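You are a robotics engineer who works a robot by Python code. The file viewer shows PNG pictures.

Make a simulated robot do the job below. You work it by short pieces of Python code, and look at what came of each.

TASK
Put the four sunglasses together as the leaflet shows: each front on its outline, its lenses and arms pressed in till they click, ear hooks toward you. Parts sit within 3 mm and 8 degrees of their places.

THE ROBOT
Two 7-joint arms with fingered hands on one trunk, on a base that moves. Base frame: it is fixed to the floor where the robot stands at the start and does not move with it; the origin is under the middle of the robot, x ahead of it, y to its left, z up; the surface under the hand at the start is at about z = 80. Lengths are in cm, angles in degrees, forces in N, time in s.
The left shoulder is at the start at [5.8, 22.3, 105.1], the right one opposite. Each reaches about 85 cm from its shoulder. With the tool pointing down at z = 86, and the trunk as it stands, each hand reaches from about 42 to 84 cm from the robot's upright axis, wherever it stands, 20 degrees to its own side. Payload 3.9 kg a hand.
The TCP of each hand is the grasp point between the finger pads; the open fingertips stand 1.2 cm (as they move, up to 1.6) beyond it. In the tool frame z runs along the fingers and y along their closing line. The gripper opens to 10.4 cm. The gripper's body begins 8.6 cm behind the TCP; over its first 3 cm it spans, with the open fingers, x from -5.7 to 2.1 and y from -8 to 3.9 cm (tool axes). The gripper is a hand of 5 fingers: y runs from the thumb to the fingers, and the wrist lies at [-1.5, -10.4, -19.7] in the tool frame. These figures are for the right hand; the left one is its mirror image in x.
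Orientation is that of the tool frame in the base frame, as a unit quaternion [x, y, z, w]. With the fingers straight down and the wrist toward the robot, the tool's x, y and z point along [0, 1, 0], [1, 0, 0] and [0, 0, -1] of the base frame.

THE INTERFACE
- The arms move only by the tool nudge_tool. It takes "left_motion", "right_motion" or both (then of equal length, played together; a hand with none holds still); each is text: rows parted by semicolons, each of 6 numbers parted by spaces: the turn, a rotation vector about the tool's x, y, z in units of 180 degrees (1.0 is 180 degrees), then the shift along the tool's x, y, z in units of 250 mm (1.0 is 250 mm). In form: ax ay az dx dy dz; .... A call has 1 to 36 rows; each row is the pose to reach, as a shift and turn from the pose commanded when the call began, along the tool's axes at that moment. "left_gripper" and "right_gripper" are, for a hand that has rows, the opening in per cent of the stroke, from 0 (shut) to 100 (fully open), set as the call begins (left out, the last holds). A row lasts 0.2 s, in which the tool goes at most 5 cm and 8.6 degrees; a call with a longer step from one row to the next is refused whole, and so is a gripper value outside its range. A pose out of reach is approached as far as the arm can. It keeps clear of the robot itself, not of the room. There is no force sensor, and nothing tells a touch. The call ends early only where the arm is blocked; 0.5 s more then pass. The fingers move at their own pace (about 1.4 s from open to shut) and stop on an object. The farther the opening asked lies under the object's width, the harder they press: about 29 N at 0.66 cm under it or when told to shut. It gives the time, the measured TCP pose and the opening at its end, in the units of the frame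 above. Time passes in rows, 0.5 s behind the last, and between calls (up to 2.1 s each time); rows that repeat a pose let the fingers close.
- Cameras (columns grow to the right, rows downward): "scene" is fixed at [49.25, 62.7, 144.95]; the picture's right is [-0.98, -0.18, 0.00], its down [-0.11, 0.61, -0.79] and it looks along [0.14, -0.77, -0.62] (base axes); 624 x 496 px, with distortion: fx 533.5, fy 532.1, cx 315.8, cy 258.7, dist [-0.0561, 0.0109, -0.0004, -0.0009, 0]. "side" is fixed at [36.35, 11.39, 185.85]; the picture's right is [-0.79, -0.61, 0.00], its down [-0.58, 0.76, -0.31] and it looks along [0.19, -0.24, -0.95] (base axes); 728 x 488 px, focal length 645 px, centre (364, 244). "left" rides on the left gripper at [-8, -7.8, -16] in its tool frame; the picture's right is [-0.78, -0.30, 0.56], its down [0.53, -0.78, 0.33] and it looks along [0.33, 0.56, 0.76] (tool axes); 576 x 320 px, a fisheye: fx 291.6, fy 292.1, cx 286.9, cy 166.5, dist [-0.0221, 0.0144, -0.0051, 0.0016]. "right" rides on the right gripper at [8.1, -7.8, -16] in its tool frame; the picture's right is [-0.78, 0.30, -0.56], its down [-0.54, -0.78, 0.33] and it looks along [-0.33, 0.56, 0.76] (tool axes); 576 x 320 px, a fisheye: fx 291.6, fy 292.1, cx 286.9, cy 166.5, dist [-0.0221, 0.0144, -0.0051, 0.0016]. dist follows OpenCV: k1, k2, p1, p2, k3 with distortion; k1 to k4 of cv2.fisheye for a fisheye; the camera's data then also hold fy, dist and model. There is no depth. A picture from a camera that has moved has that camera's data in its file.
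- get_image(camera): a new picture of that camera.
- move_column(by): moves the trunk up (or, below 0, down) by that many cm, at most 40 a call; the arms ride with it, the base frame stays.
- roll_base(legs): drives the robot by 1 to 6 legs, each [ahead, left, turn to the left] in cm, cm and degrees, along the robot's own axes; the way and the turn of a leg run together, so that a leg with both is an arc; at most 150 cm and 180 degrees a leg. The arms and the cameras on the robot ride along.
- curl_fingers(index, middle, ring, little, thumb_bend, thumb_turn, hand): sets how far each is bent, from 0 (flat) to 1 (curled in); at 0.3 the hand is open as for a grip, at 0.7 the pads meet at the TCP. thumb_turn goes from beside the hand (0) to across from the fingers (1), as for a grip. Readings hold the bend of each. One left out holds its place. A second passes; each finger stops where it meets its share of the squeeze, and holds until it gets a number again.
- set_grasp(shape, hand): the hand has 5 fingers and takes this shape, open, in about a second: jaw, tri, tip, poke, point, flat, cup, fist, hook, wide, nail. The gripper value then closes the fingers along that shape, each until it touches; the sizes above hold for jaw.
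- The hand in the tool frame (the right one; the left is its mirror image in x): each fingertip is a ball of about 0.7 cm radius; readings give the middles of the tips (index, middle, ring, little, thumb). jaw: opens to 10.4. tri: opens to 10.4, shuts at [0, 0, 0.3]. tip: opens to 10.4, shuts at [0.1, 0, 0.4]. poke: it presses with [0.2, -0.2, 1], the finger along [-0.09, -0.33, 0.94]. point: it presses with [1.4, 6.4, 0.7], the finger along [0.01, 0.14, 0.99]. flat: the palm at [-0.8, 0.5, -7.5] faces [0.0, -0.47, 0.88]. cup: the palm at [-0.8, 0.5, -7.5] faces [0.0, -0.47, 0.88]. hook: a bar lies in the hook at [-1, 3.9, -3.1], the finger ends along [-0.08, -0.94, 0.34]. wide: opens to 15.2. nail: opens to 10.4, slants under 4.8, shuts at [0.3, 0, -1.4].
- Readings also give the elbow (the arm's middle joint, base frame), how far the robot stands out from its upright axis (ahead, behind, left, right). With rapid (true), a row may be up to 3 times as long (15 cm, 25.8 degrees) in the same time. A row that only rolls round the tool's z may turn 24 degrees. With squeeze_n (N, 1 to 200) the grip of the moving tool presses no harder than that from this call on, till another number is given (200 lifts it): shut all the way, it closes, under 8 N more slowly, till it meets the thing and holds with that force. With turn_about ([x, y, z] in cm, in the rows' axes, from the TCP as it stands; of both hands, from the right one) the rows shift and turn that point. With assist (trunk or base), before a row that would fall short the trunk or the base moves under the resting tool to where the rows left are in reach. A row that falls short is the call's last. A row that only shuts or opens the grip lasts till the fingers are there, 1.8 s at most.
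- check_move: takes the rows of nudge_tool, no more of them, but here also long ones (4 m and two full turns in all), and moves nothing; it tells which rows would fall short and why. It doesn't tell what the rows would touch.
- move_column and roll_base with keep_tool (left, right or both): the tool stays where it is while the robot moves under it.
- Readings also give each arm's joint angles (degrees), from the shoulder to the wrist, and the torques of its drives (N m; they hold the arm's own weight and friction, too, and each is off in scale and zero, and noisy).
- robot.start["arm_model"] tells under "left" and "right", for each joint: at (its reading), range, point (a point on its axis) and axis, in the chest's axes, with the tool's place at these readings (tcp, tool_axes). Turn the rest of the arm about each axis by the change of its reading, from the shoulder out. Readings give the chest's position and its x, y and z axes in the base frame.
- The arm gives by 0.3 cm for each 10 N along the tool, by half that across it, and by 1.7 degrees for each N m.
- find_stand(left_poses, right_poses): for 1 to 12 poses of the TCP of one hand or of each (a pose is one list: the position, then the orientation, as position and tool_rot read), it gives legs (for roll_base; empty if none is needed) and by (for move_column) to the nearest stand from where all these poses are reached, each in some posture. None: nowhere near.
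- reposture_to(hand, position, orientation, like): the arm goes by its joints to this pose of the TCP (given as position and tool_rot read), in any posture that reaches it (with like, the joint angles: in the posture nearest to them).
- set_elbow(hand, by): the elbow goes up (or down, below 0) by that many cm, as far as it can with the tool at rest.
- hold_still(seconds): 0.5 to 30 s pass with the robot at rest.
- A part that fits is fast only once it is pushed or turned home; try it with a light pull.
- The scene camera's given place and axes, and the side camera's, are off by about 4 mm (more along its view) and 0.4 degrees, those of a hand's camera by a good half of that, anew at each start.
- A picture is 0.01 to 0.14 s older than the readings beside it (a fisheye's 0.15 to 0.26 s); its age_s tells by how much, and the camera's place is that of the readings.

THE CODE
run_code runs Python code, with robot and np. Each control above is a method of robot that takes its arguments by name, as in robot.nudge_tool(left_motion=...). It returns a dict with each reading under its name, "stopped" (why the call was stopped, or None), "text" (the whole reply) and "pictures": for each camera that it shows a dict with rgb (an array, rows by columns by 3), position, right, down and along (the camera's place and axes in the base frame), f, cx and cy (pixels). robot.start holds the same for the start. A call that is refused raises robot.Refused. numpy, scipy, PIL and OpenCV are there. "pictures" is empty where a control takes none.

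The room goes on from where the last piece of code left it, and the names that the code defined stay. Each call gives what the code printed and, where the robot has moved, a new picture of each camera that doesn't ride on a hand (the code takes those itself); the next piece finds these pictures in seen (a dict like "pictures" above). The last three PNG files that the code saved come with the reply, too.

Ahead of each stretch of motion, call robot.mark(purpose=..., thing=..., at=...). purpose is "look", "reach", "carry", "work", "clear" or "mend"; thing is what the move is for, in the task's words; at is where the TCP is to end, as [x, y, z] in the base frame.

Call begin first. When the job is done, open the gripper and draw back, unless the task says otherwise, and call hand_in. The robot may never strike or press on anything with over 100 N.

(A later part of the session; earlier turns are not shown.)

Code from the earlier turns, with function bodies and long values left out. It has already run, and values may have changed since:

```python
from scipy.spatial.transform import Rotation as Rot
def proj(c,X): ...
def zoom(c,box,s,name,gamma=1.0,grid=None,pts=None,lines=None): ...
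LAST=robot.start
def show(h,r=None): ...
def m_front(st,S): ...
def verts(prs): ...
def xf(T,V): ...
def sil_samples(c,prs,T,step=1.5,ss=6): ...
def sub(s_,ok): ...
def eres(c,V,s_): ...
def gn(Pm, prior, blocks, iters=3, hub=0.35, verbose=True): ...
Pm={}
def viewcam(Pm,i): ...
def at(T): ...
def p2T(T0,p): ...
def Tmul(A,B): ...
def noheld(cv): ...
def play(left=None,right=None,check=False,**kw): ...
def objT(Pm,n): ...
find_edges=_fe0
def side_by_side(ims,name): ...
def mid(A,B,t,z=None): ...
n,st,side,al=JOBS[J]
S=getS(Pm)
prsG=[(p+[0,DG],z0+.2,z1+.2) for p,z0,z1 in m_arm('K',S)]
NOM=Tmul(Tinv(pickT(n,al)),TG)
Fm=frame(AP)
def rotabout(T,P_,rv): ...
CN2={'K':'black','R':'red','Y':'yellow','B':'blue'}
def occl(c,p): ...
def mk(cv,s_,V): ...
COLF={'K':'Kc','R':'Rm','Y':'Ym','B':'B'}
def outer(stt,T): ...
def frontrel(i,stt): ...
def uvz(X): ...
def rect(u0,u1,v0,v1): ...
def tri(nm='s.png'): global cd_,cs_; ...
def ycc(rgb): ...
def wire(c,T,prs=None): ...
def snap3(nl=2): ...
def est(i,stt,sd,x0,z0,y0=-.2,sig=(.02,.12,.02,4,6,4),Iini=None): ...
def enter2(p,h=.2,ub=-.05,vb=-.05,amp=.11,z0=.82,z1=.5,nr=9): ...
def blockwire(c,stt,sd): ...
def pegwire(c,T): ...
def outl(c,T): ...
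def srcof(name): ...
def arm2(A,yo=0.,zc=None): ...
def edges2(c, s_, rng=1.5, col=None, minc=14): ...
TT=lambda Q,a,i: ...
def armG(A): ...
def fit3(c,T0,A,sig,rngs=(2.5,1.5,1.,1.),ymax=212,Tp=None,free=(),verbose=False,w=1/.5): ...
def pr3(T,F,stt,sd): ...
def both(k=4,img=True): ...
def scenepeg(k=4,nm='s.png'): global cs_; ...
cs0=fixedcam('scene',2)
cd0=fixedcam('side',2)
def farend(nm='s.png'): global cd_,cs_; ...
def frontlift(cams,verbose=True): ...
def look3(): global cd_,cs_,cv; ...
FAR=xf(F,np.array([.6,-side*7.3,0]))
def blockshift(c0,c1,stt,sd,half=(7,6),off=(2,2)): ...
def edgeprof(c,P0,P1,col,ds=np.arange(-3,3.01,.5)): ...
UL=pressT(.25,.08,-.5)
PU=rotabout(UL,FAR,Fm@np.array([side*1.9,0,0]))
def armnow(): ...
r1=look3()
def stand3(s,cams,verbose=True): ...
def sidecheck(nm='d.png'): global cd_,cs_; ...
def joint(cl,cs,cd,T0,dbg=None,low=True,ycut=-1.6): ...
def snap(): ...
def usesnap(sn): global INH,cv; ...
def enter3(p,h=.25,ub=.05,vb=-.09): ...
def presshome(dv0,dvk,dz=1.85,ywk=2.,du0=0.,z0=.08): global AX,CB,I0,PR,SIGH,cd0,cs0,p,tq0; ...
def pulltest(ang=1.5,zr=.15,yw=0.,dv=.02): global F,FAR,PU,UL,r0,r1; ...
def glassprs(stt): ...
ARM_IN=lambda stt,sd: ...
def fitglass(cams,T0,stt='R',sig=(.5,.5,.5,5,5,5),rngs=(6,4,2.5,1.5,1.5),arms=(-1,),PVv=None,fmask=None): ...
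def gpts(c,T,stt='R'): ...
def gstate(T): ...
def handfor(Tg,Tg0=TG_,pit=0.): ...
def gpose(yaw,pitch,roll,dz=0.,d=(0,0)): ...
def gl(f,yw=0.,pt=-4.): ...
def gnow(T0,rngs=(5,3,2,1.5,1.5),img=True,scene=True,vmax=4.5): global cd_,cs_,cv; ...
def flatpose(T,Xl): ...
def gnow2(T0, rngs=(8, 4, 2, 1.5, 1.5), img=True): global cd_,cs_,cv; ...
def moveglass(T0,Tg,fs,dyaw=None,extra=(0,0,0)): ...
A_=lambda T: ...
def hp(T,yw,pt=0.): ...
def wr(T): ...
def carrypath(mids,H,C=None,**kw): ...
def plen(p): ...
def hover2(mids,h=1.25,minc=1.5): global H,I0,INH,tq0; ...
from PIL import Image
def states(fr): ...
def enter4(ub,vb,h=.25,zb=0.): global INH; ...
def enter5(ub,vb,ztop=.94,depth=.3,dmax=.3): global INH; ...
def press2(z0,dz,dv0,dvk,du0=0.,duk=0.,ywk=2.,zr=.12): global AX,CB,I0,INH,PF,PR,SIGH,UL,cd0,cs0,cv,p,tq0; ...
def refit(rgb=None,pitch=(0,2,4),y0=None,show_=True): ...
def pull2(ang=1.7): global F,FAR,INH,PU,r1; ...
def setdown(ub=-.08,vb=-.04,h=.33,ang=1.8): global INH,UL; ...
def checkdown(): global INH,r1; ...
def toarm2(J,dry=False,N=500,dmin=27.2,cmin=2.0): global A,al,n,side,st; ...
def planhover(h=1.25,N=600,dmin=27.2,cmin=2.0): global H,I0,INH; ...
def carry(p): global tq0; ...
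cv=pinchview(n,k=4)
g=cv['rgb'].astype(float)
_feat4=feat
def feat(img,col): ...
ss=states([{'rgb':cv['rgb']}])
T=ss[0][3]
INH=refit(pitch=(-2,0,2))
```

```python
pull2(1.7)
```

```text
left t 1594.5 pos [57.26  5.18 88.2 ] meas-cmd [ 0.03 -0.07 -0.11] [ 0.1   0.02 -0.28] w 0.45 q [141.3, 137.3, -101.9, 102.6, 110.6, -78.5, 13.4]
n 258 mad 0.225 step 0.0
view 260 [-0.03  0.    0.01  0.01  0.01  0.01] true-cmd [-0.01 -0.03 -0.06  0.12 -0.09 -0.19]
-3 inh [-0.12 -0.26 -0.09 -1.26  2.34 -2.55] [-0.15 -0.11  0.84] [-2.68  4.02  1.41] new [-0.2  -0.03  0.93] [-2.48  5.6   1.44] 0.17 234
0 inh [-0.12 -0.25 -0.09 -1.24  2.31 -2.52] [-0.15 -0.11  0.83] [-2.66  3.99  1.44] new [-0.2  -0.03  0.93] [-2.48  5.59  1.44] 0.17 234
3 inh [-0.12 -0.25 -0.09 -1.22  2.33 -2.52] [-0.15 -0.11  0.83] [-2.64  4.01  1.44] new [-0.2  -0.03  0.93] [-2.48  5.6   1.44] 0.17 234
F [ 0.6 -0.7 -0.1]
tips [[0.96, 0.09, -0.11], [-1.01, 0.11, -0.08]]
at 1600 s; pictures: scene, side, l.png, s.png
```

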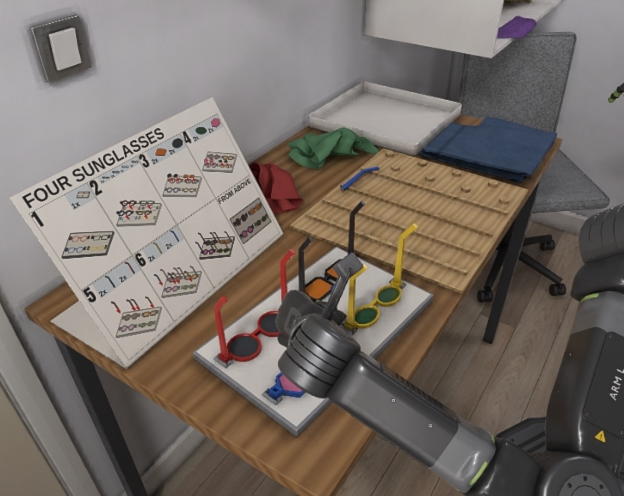

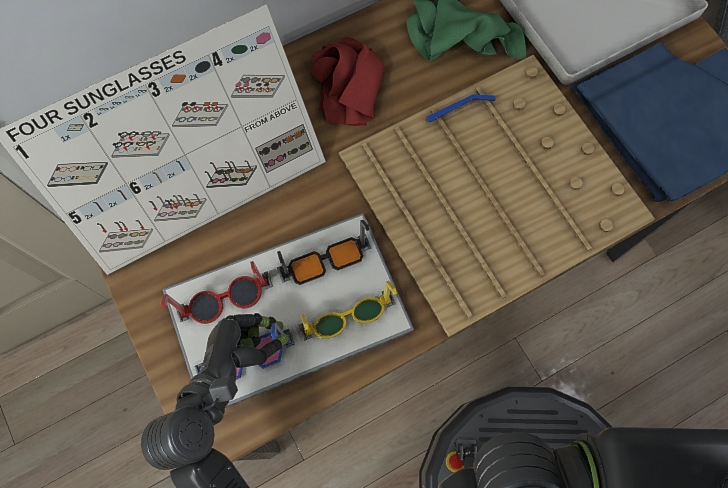

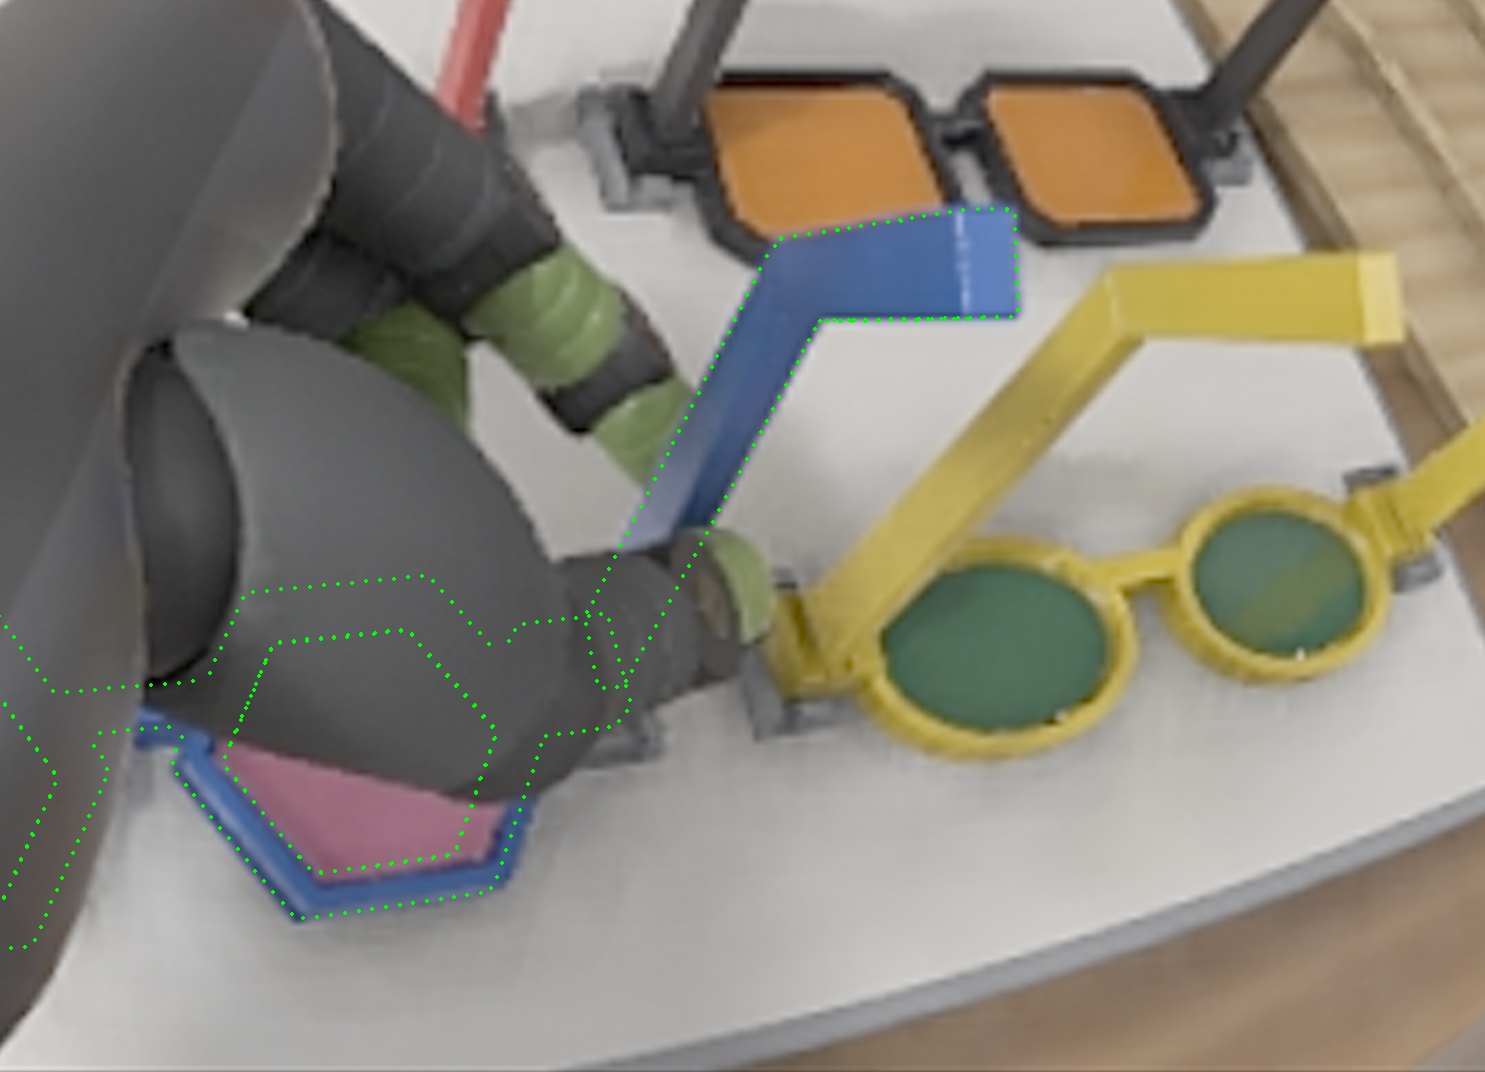

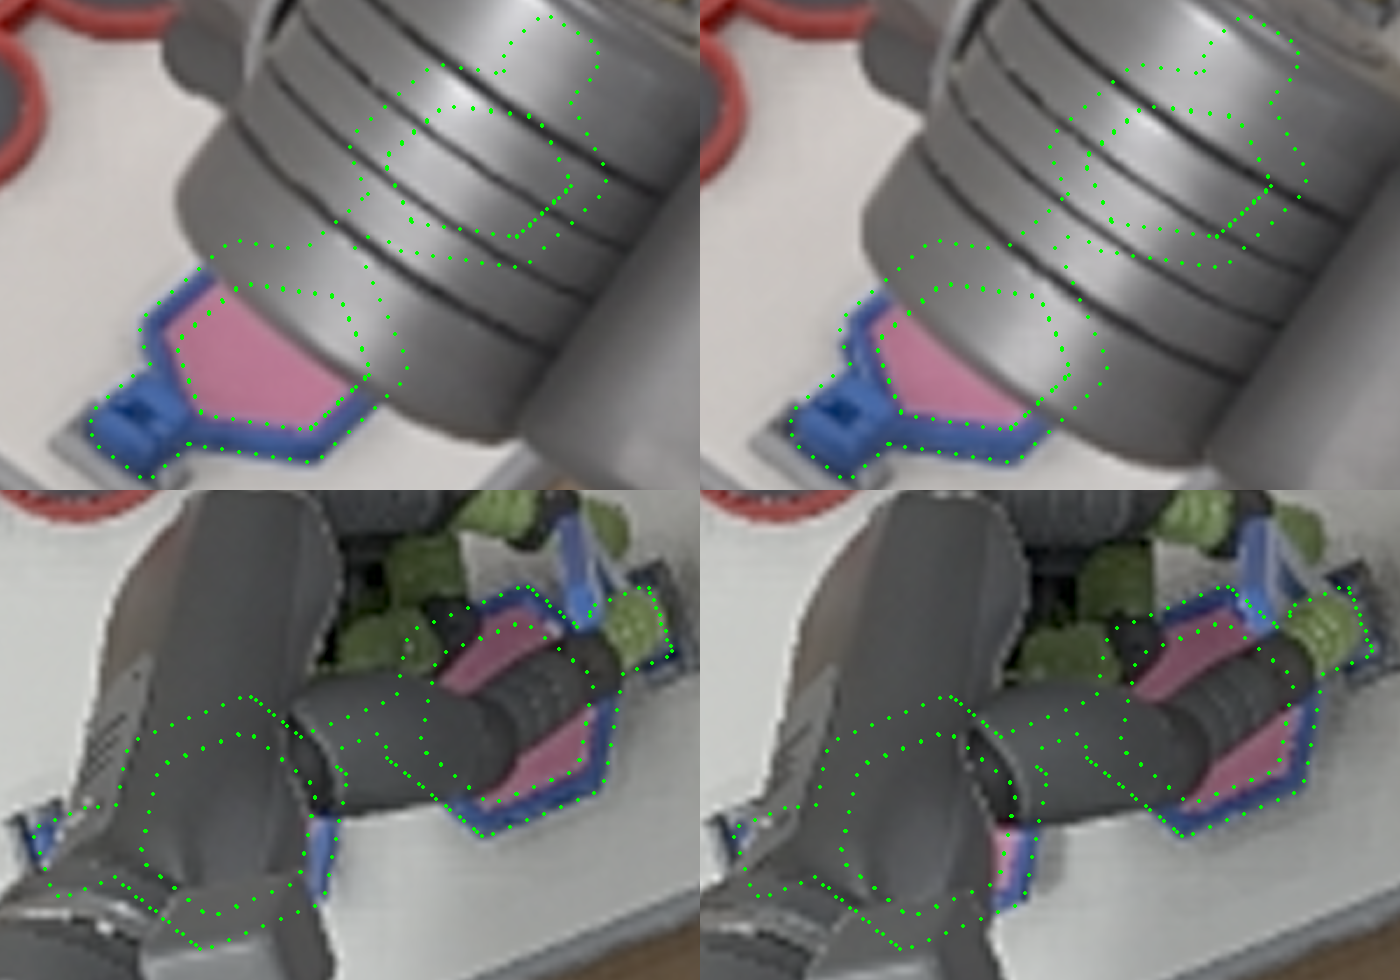

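```python
def liftfit(cams,col='Bm',rngs=(3,2,1.5,1.5),dbg=None):
    F=objT(Pm,'F'+st); PVv=np.array([.6,-side*7.,0]); prsF=m_front(st,S); VF=verts(prsF); TP=Tmul(F,(PVv,np.eye(3)))
    Q={j:0. for j in range(6)}; pr={j:(0,(.15,.15,.04,3,2,1.5)[j]) for j in range(6)}; Tq=lambda Q:Tmul(p2T(TP,np.array([Q[j] for j in range(6)])),(-PVv,np.eye(3)))
    for k in range(len(cams)): Q[('b',k)]=.1; pr[('b',k)]=(.1,.3)
    for rng in rngs:
        B=[]; T=Tq(Q); E=[]
        for k,c in enumerate(cams):
            s_=sil_samples(c,prsF,T,step=.8); X=VF[s_['a']]; ins=np.sum(s_['n']*(s_['p']-proj(c,xf(T,np.c_[0*X[:,0],np.sign(X[:,1])*S['dl'],X[:,2]]))),1)<0
            bad=(ins&(abs(X[:,1])<5.8))
            o=s_['p']+3.5*s_['n']; g=np.asarray(c['rgb'],float); o=np.clip(np.round(o).astype(int),0,[g.shape[1]-1,g.shape[0]-1]); og=g[o[:,1],o[:,0]]
            bad|=(og.mean(1)<125)|(np.ptp(og,axis=1)>25)
            if c['name']=='left': bad|=occl(c,s_['p'])
            s_=find_edges(c,sub(s_,~bad),col,rng); E.append(s_['e'])
            if len(s_['p'])>5: B.append((list(range(6))+[('b',k)],lambda Q,c=c,s_=s_,k=k:eres(c,xf(Tq(Q),VF),s_)-Q[('b',k)],1/.6))
        sd=gn(Q,pr,B,iters=3,hub=.5,verbose=False)
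    T=Tq(Q); e=np.array([.6,side*6.7,0]); print('near end',np.round(F[1].T@(xf(T,e)-xf(F,e)),2),'far',np.round([Q[j] for j in range(3)],2),'rot',np.round([Q[j] for j in(3,4,5)],2),'+-',np.round([sd[j] for j in(3,4,5)],2),[len(b[1](Q)) for b in B],[round(float(np.median(abs(b[1](Q)))),2) for b in B])
    return T,E
cA=viewcam(Pm,258); cB=viewcam(Pm,259); cC=viewcam(Pm,260)
for nm,cams in(('before press',[cA,cs0,cd0]),('after press',[cB]),('pull',[cC,r1[0],r1[1]]),('pull left',[cC]),('pull fixed',r1[:2]),('rest fixed',[cs0,cd0])):
    print(nm); T_,E=liftfit(cams)
side_by_side([zoom(c,(190,245,305,300),6,None,.6,pts=sil_samples(c,m_front(st,S),objT(Pm,'F'+st),step=2.5)['p']) for c in(cB,cC)],'l.png')
```

```text
before press
near end [0.01 0.04 0.13] far [ 0.01  0.04 -0.01] rot [-0.61 -1.83  0.01] +- [0.81 1.1  0.27] [36, 81, 50] [0.11, 0.14, 0.17]
after press
near end [-0.08 -0.01 -0.01] far [ 0.01 -0.01  0.  ] rot [ 0.03 -0.11 -0.35] +- [2.85 1.97 0.78] [26] [0.05]
pull
near end [-0.01  0.06 -0.07] far [ 0.    0.06 -0.03] rot [ 0.18 -1.5  -0.05] +- [1.32 1.25 0.46] [19, 68, 15] [0.04, 0.16, 0.22]
pull left
near end [-0.07  0.03 -0.07] far [-0.02  0.03 -0.  ] rot [ 0.29 -0.   -0.21] +- [2.81 1.98 1.03] [18] [0.05]
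pull fixed
near end [-0.02  0.07 -0.16] far [ 0.01  0.06 -0.02] rot [ 0.6  -1.55 -0.15] +- [1.19 1.25 0.47] [67, 17] [0.17, 0.2]
rest fixed
near end [0.02 0.04 0.18] far [-0.01  0.04 -0.01] rot [-0.79 -1.46  0.14] +- [0.87 1.11 0.3 ] [82, 50] [0.16, 0.15]
at 1600 s; pictures: l.png
```

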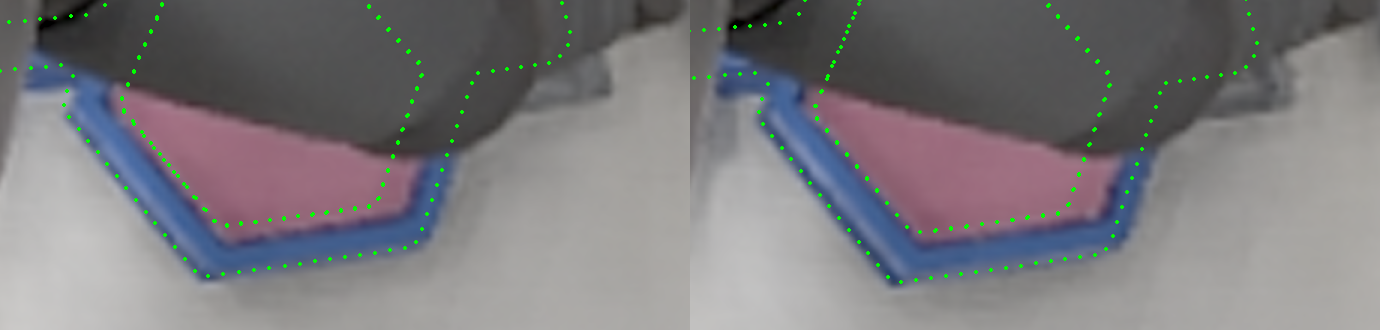

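```python
def liftfit(cams,col='Bm',rngs=(3,2,1.5,1.5),thr=92,bias=None,sig=(.1,.1,.03,3,1.5,1.5)):
    F=objT(Pm,'F'+st); PVv=np.array([.6,-side*7.,0]); prsF=m_front(st,S); VF=verts(prsF); TP=Tmul(F,(PVv,np.eye(3)))
    Q={j:0. for j in range(6)}; pr={j:(0,sig[j]) for j in range(6)}; Tq=lambda Q:Tmul(p2T(TP,np.array([Q[j] for j in range(6)])),(-PVv,np.eye(3)))
    for k,c in enumerate(cams): b0=(bias or {}).get(c['name'],.1); Q[('b',k)]=b0; pr[('b',k)]=(b0,.02 if bias else .3)
    for rng in rngs:
        B=[]; T=Tq(Q); E=[]
        for k,c in enumerate(cams):
            s_=sil_samples(c,prsF,T,step=.8); X=VF[s_['a']]; ins=np.sum(s_['n']*(s_['p']-proj(c,xf(T,np.c_[0*X[:,0],np.sign(X[:,1])*S['dl'],X[:,2]]))),1)<0
            bad=(ins&(abs(X[:,1])<5.8))
            o=s_['p']+3*s_['n']; g=np.asarray(c['rgb'],float); o=np.clip(np.round(o).astype(int),0,[g.shape[1]-1,g.shape[0]-1]); og=g[o[:,1],o[:,0]]
            bad|=(og.mean(1)<thr)|(np.ptp(og,axis=1)>25)
            s_=find_edges(c,sub(s_,~bad),col,rng); E.append(s_['e'])
            if len(s_['p'])>5: B.append((list(range(6))+[('b',k)],lambda Q,c=c,s_=s_,k=k:eres(c,xf(Tq(Q),VF),s_)-Q[('b',k)],1/.4))
        sd=gn(Q,pr,B,iters=3,hub=.5,verbose=False)
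    T=Tq(Q); e=np.array([.6,side*6.7,0]); print('near end',np.round(F[1].T@(xf(T,e)-xf(F,e)),2),'far',np.round([Q[j] for j in range(3)],2),'rot',np.round([Q[j] for j in(3,4,5)],2),'+-',np.round([sd[j] for j in(3,4,5)],2),[len(b[1](Q)) for b in B],[round(float(np.median(abs(b[1](Q)))),2) for b in B],np.round([Q[('b',k)] for k in range(len(cams))],2))
    return T,E,{c['name']:Q[('b',k)] for k,c in enumerate(cams)}
def bare(c):
    c=noheld(c); c=dict(c); c.pop('discs',None); return c
T_,E0,bb=liftfit([bare(cA),cs0,cd0],sig=(.1,.1,.01,.02,.02,1.5))
for nm,cams in(('before press',[bare(cA),cs0,cd0]),('after press',[bare(cB)]),('pull left',[bare(cC)]),('pull fixed',r1[:2]),('pull',[bare(cC),r1[0],r1[1]])):
    print(nm); T_,E,_=liftfit(cams,bias=bb)
side_by_side([zoom(cC,(190,245,305,300),6,None,.6,pts=E[0]),zoom(r1[1],(190,325,300,395),6,None,.6,pts=E[2])],'l.png')
```

```text
near end [-0.    0.02  0.  ] far [-0.02  0.02  0.  ] rot [-0.   -0.    0.08] +- [0.02 0.02 0.09] [105, 98, 79] [0.16, 0.22, 0.2] [0.14 0.06 0.12]
before press
near end [-0.03  0.03  0.26] far [-0.03  0.03 -0.  ] rot [-1.11 -1.13 -0.  ] +- [0.37 0.52 0.1 ] [101, 100, 78] [0.16, 0.15, 0.18] [0.15 0.05 0.12]
after press
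near end [ 0.16 -0.02 -1.02] far [ 0.02 -0.06 -0.  ] rot [ 4.26 -1.69  0.53] +- [0.81 1.34 0.29] [72] [0.17] [0.14]
pull left
near end [ 0.2   0.03 -1.22] far [ 0.03 -0.03 -0.  ] rot [ 5.09 -0.73  0.69] +- [0.76 1.35 0.31] [67] [0.06] [0.14]
pull fixed
near end [0.01 0.03 0.11] far [-0.07  0.03 -0.01] rot [-0.5  -0.82  0.32] +- [0.66 0.64 0.16] [85, 61] [0.25, 0.16] [0.05 0.13]
pull
near end [ 0.03  0.04 -0.19] far [-0.05  0.04  0.01] rot [ 0.81 -0.83  0.35] +- [0.38 0.57 0.12] [65, 86, 62] [0.11, 0.24, 0.18] [0.14 0.05 0.12]
at 1600 s; pictures: l.png
```

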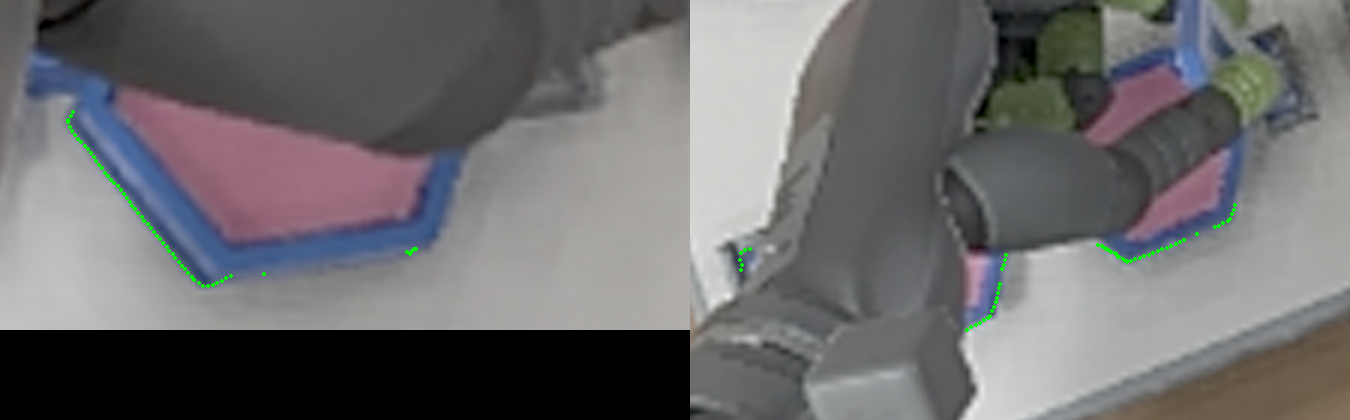

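```python
from scipy.ndimage import map_coordinates, gaussian_filter
from scipy.optimize import least_squares
F=objT(Pm,'F'+st)
def samp(c,X):
    q=proj(c,X); g=np.asarray(c['rgb'],float); return np.stack([map_coordinates(gaussian_filter(g[...,k],.6),[q[:,1],q[:,0]],order=1) for k in range(3)],1)
uu,vv=np.meshgrid(np.arange(3.2,-3.4,-.04),np.arange(8,-8,-.04),indexing='ij')
def ortho(c,z=.45): return samp(c,xf(F,np.c_[uu.ravel(),vv.ravel(),np.full(uu.size,z)])).reshape(*uu.shape,3)
ims=[ortho(c) for c in(cB,cC,cd0,r1[1])]
o=np.concatenate([np.concatenate(ims[:2],1),np.concatenate(ims[2:],1)],0); Image.fromarray(np.clip((o/255)**.8*290-20,0,255).astype(np.uint8)).resize((1600,660),Image.BICUBIC).save('l.png')
def fz(g): return np.stack([g[...,2]-.5*(g[...,0]+g[...,1]),g[...,0]-g[...,1]],-1)
from scipy.ndimage import binary_erosion,binary_dilation
def good(im):
    f=fz(im); col=(f[...,0]>12)|(f[...,1]>25); white=(im.mean(-1)>112)&(np.ptp(im,axis=-1)<22)
    bad=~binary_dilation(col,iterations=4)&~white; bad|=(im[...,1]-im[...,2]>15)
    return binary_dilation(col,iterations=6)&~binary_dilation(bad,iterations=9)
pairs=[(cB,cC),(cd0,r1[1]),(cs0,r1[0])]; D=[]
for a,b in pairs:
    ia,ib=ortho(a),ortho(b); m=good(ia)&good(ib); m&=(vv>-5.4)|(uu<-.8); m[::2]=False; m[:,::2]=False
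    X=np.c_[uu[m],vv[m],np.full(m.sum(),.45)]; D.append((b,X,fz(samp(a,xf(F,X))))); print(a['name'],m.sum())
PVv=np.array([.6,-side*7.,0])
def resid(x,use=(0,1,2)):
    R_=Rot.from_rotvec(np.radians([side*x[0],x[1],x[2]])); out=[]
    for k in use:
        b,X,f0=D[k]; X2=R_.apply(X-PVv)+PVv+[x[3],x[4],0]; f1=fz(samp(b,xf(F,X2))); g=(f1*f0).sum()/(f1*f1).sum(); out.append(((f1*g-f0)/6).ravel())
    return np.r_[np.concatenate(out),x[1]/.3,x[3]/.02,x[4]/.02]
for use in((0,1,2),(0,1),(1,2)):
    for a0 in(0,2):
        r=least_squares(resid,[a0,0,0,0,0],args=(use,),diff_step=None,x_scale=[1,1,1,.1,.1],loss='soft_l1',jac='3-point'); print(use,'lift deg',np.round(r.x,2),round(r.cost,1))
```

```text
left 1074
side 1012
scene 2421
(0, 1, 2) lift deg [ 1.37  1.15  0.1  -0.08 -0.07] 2503.2
(0, 1, 2) lift deg [ 1.36  1.15  0.1  -0.08 -0.07] 2503.3
(0, 1) lift deg [ 0.98  3.53  0.56 -0.18 -0.04] 1269.5
(0, 1) lift deg [ 0.98  3.53  0.56 -0.18 -0.04] 1269.5
(1, 2) lift deg [ 1.8   1.02 -0.45 -0.07 -0.08] 1885.7
(1, 2) lift deg [ 1.8   1.02 -0.45 -0.07 -0.08] 1885.7
at 1600 s; pictures: l.png
```

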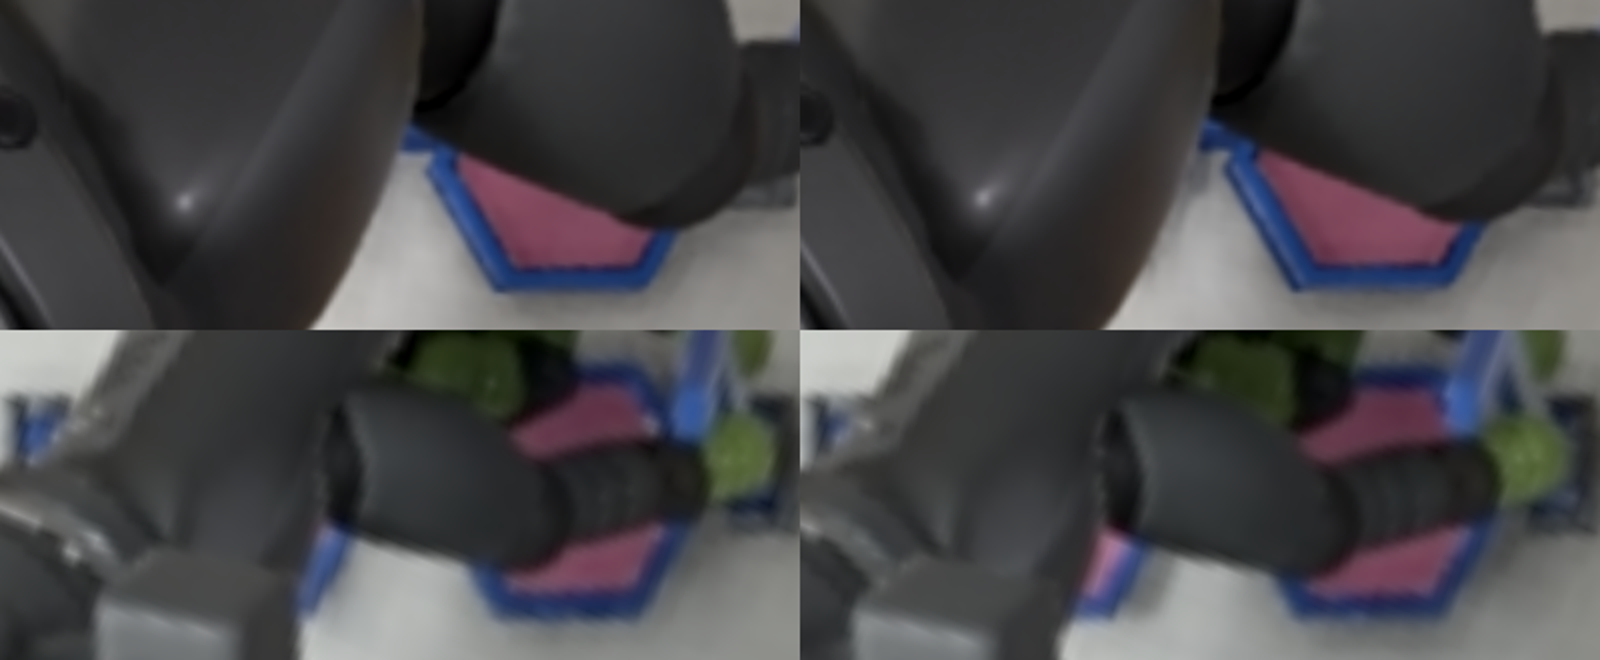

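```python
for a in(0,.5,1,1.5,2,2.5):
    r=least_squares(lambda y:resid(np.r_[a,y]),[0,0,0,0],x_scale=[1,1,.1,.1],loss='soft_l1',jac='3-point'); x=np.r_[a,r.x]
    print(a,np.round(r.x,2),round(r.cost,1),[round(float(np.mean(abs(resid(x,(k,))[:-3]))),3) for k in range(3)])
# control: the same match between two pictures at rest
D0=D; D=[]
for a,b in [(cA,cB),(cd0,cd0),(cs0,cs0)]:
    ia,ib=ortho(a),ortho(b); m=good(ia)&good(ib); m&=(vv>-5.4)|(uu<-.8); m[::2]=False; m[:,::2]=False
    X=np.c_[uu[m],vv[m],np.full(m.sum(),.45)]; D.append((b,X,fz(samp(a,xf(F,X)))))
r=least_squares(resid,[0,0,0,0,0],args=((0,),),x_scale=[1,1,1,.1,.1],loss='soft_l1',jac='3-point'); print('control left',np.round(r.x,2))
D=D0; r=least_squares(resid,[0,0,0,0,0],args=((0,),),x_scale=[1,1,1,.1,.1],loss='soft_l1',jac='3-point'); print('pull left',np.round(r.x,2))
```

```text
0 [ 1.38  0.29 -0.07 -0.07] 2570.6 [0.464, 0.939, 0.576]
0.5 [ 1.32  0.22 -0.07 -0.07] 2530.2 [0.461, 0.916, 0.571]
1 [ 1.22  0.15 -0.08 -0.07] 2508.0 [0.465, 0.901, 0.567]
1.5 [ 1.13  0.08 -0.08 -0.07] 2503.8 [0.472, 0.893, 0.565]
2 [ 1.02  0.01 -0.09 -0.07] 2515.3 [0.478, 0.895, 0.565]
2.5 [ 0.9  -0.06 -0.09 -0.07] 2543.5 [0.486, 0.902, 0.568]
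control left [ 0.33 -0.04 -0.37 -0.01 -0.05]
pull left [ 3.16  0.01 -0.41  0.01 -0.04]
at 1600 s; pictures: none, as the robot has not moved
```

```python
PU2=rotabout(UL,FAR,Fm@np.array([side*3.2,0,0])); robot.mark(purpose='work',thing=CN2[st]+' arm',at=at(PU2))
play(left=[mid(PU,PU2,.6),PU2]); show('left'); r1=look3(); INH=refit(pitch=(-2,1)); cD=r1[2]
def liftmatch(pairs):
    global D
    D=[]
    for a,b in pairs:
        ia,ib=ortho(a),ortho(b); m=good(ia)&good(ib); m&=(side*vv<5.4)|(uu<-.8); m[::2]=False; m[:,::2]=False
        X=np.c_[uu[m],vv[m],np.full(m.sum(),.45)]; D.append((b,X,fz(samp(a,xf(F,X)))))
    for use in((0,1,2),(0,),(1,2)):
        r=least_squares(resid,[1,0,0,0,0],args=(use,),x_scale=[1,1,1,.1,.1],loss='soft_l1',jac='3-point'); print(use,'lift deg, roll, yaw, du, dv',np.round(r.x,2))
    ims=[ortho(c) for pr_ in pairs for c in pr_]; o=np.concatenate([np.concatenate(ims[i:i+2],1) for i in(0,2,4)],0); Image.fromarray(np.clip((o/255)**.8*290-20,0,255).astype(np.uint8)).resize((1600,990),Image.BICUBIC).save('s.png')
liftmatch([(cB,cD),(cd0,r1[1]),(cs0,r1[0])])
```

```text
left t 1601.1 pos [57.36  5.3  88.57] meas-cmd [ 0.04 -0.1  -0.1 ] [ 0.18 -0.1  -0.13] w 0.51 q [141.6, 137.2, -102.0, 101.6, 111.7, -78.8, 13.4]
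n 269 mad 0.177 step 0.001
view 261 [-0.08  0.   -0.05  0.07  0.03 -0.02] true-cmd [-0.02 -0.12 -0.18  0.23 -0.1  -0.12]
-2 inh [-0.08 -0.14 -0.09 -0.49  1.04 -2.84] [-0.06 -0.09  0.95] [-3.27  2.69  1.13] new [ 0.03 -0.1   1.08] [-3.57  4.16  0.38] 0.25 189
1 inh [-0.08 -0.14 -0.09 -0.44  1.2  -2.86] [-0.06 -0.08  0.96] [-3.23  2.84  1.11] new [ 0.03 -0.1   1.08] [-3.57  4.18  0.38] 0.25 189
(0, 1, 2) lift deg, roll, yaw, du, dv [ 2.83 -0.7   0.5  -0.07 -0.06]
(0,) lift deg, roll, yaw, du, dv [ 3.02 -0.03  0.22 -0.   -0.03]
(1, 2) lift deg, roll, yaw, du, dv [ 4.3  -1.38 -0.09 -0.06 -0.09]
at 1606 s; pictures: scene, side, l.png, s.png
```

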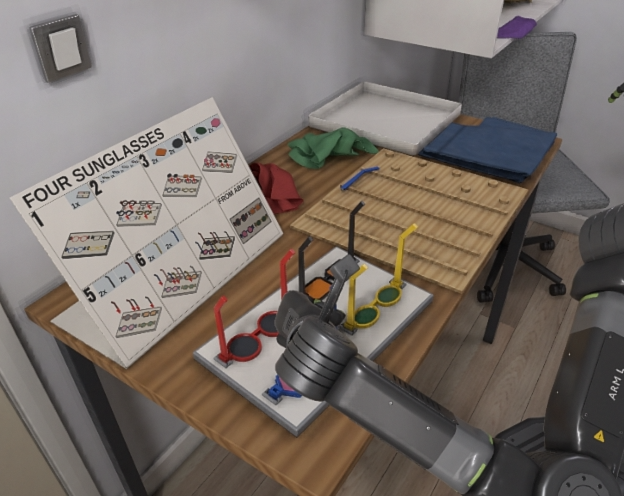

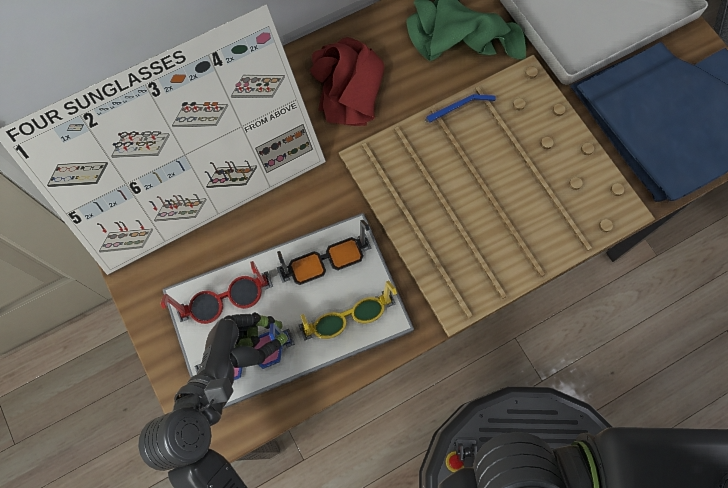

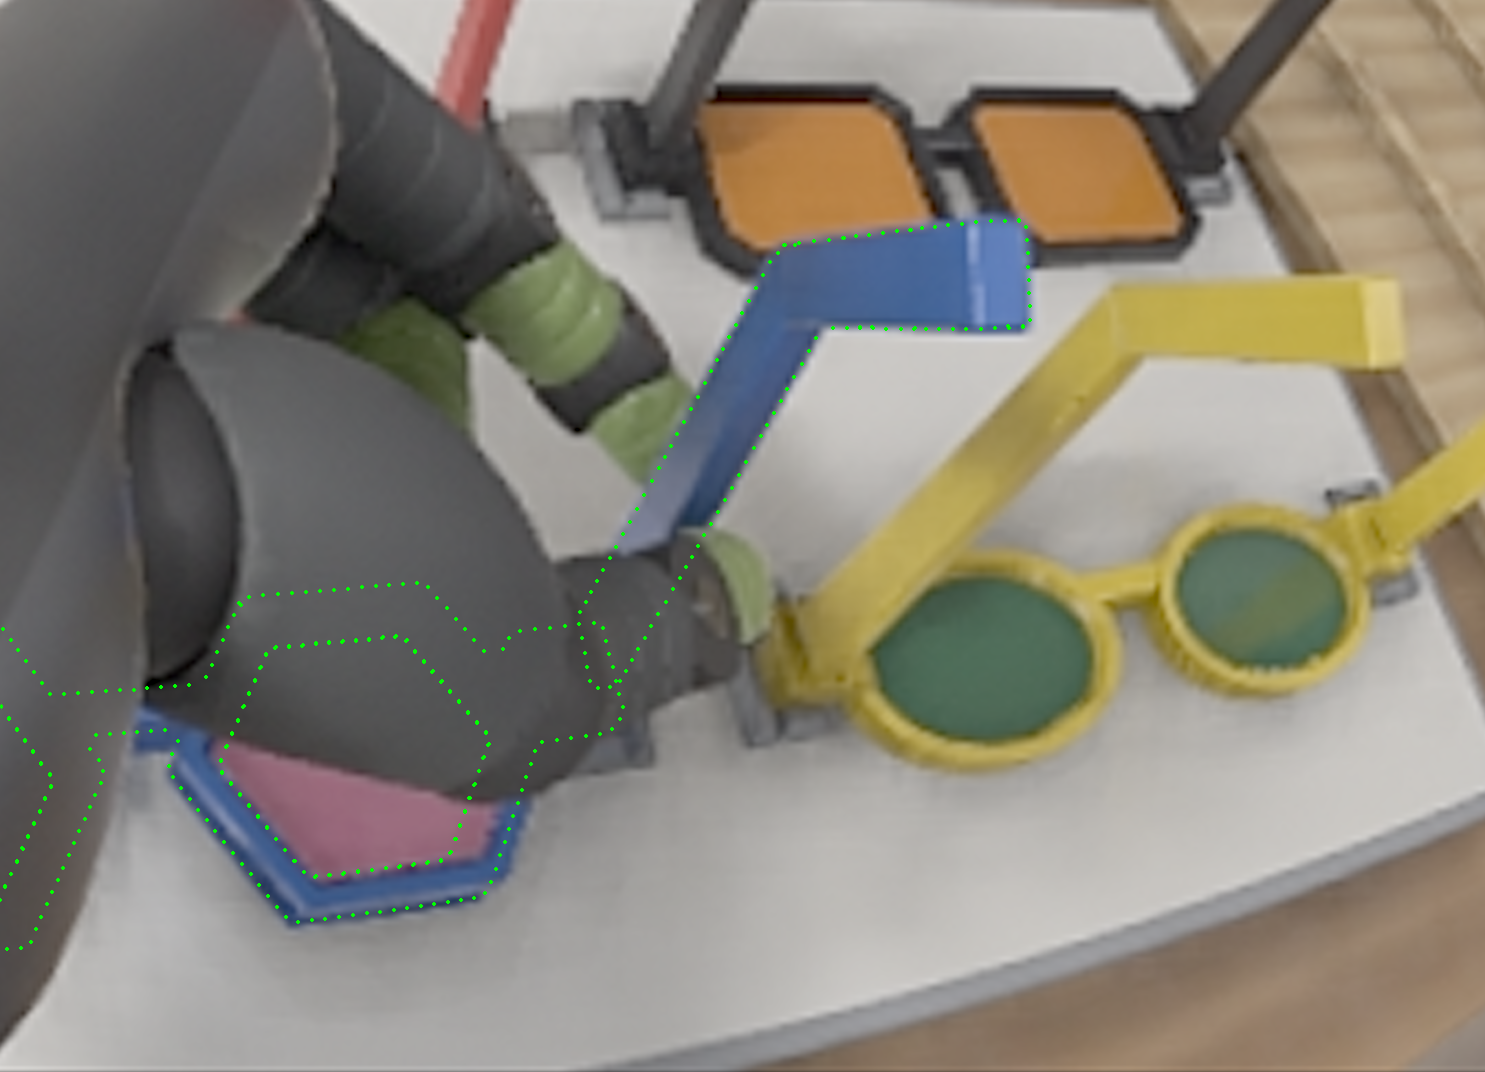

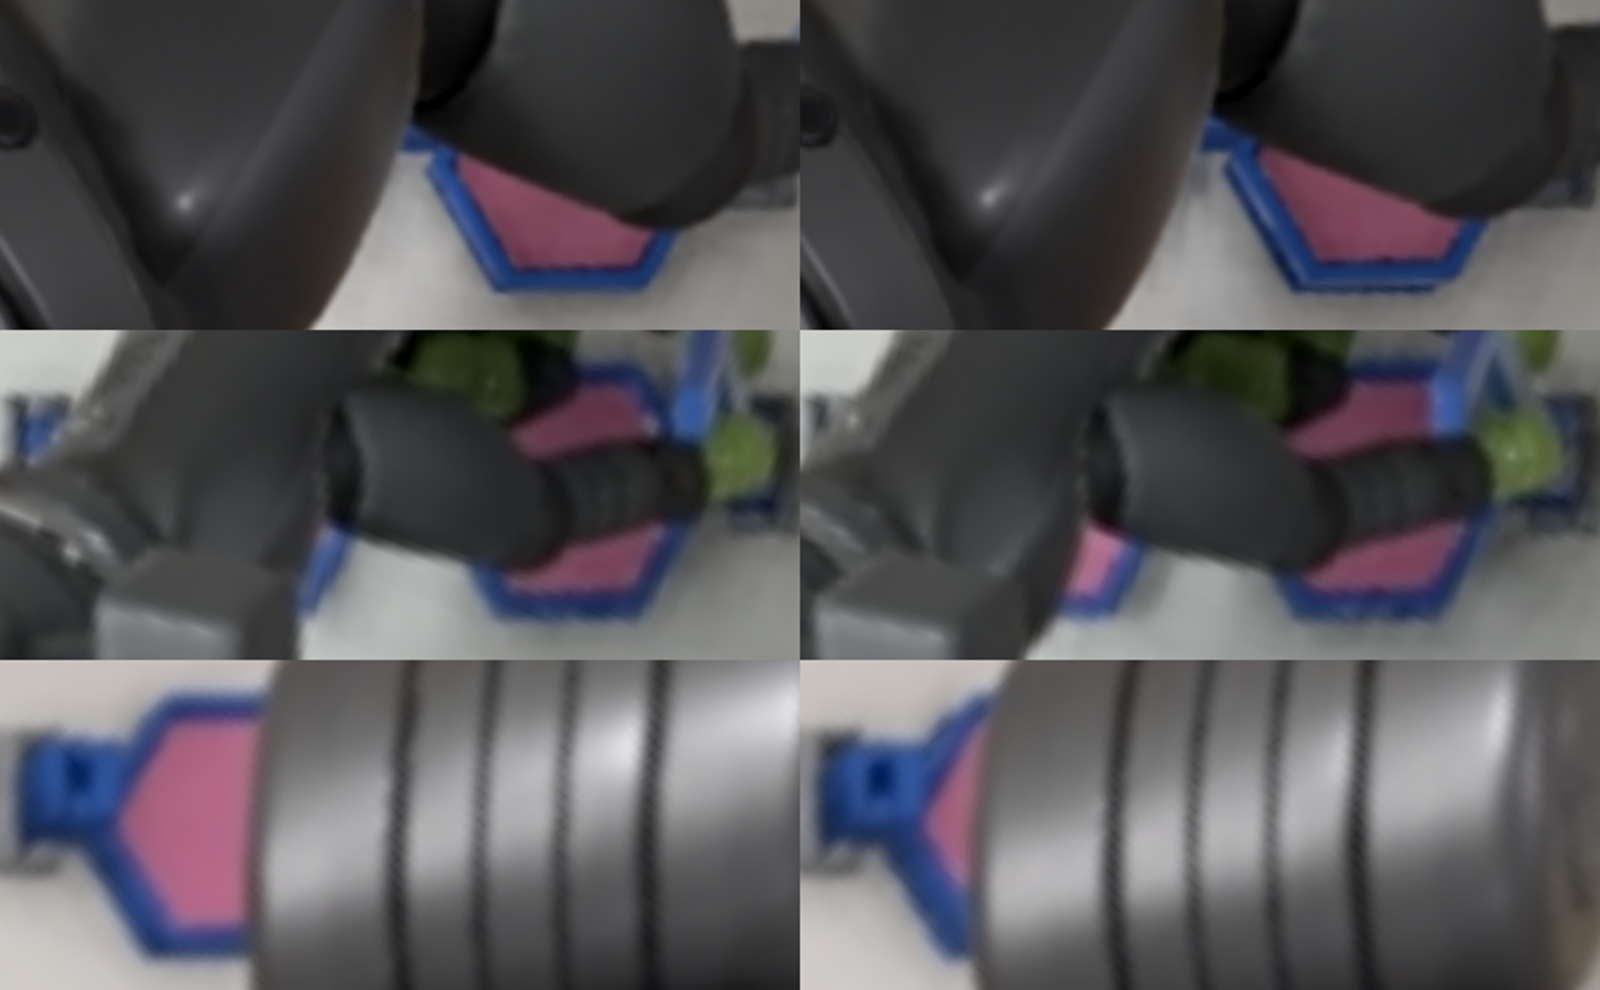

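```python
setdown(.02,-.1,.28,3.2); checkdown()
```

```text
hook 172.7 1 peg [-0.05 -0.11  1.06] [-3.36  3.4   1.12] move [-0.04 -0.28 -0.77]
left t 1611.5 pos [57.19  5.16 88.07] meas-cmd [ 0.06 -0.    0.16] [-0.2  -0.31 -0.28] w 0.4 q [141.1, 137.8, -101.9, 103.6, 109.7, -77.4, 12.1]
n 247 mad 0.174 step 0.001
view 262 [ 0.02 -0.04 -0.01  0.01  0.02  0.02] true-cmd [ 0.05 -0.03  0.14 -0.17 -0.32 -0.27]
-2 inh [-0.05 -0.44 -0.14 -3.2   1.06 -2.43] [ 0.05 -0.28  0.81] [-2.97  2.8   0.14] new [-0.06 -0.17  0.9 ] [-2.7   4.11  0.41] 0.26 222
1 inh [-0.05 -0.45 -0.14 -3.19  1.1  -2.44] [ 0.05 -0.28  0.81] [-2.96  2.84  0.14] new [-0.06 -0.17  0.9 ] [-2.69  4.14  0.41] 0.25 220
tips [[0.98, 0.25, -0.02], [-0.99, 0.21, -0.07]]
at 1617 s; pictures: scene, side, l.png, s.png
```

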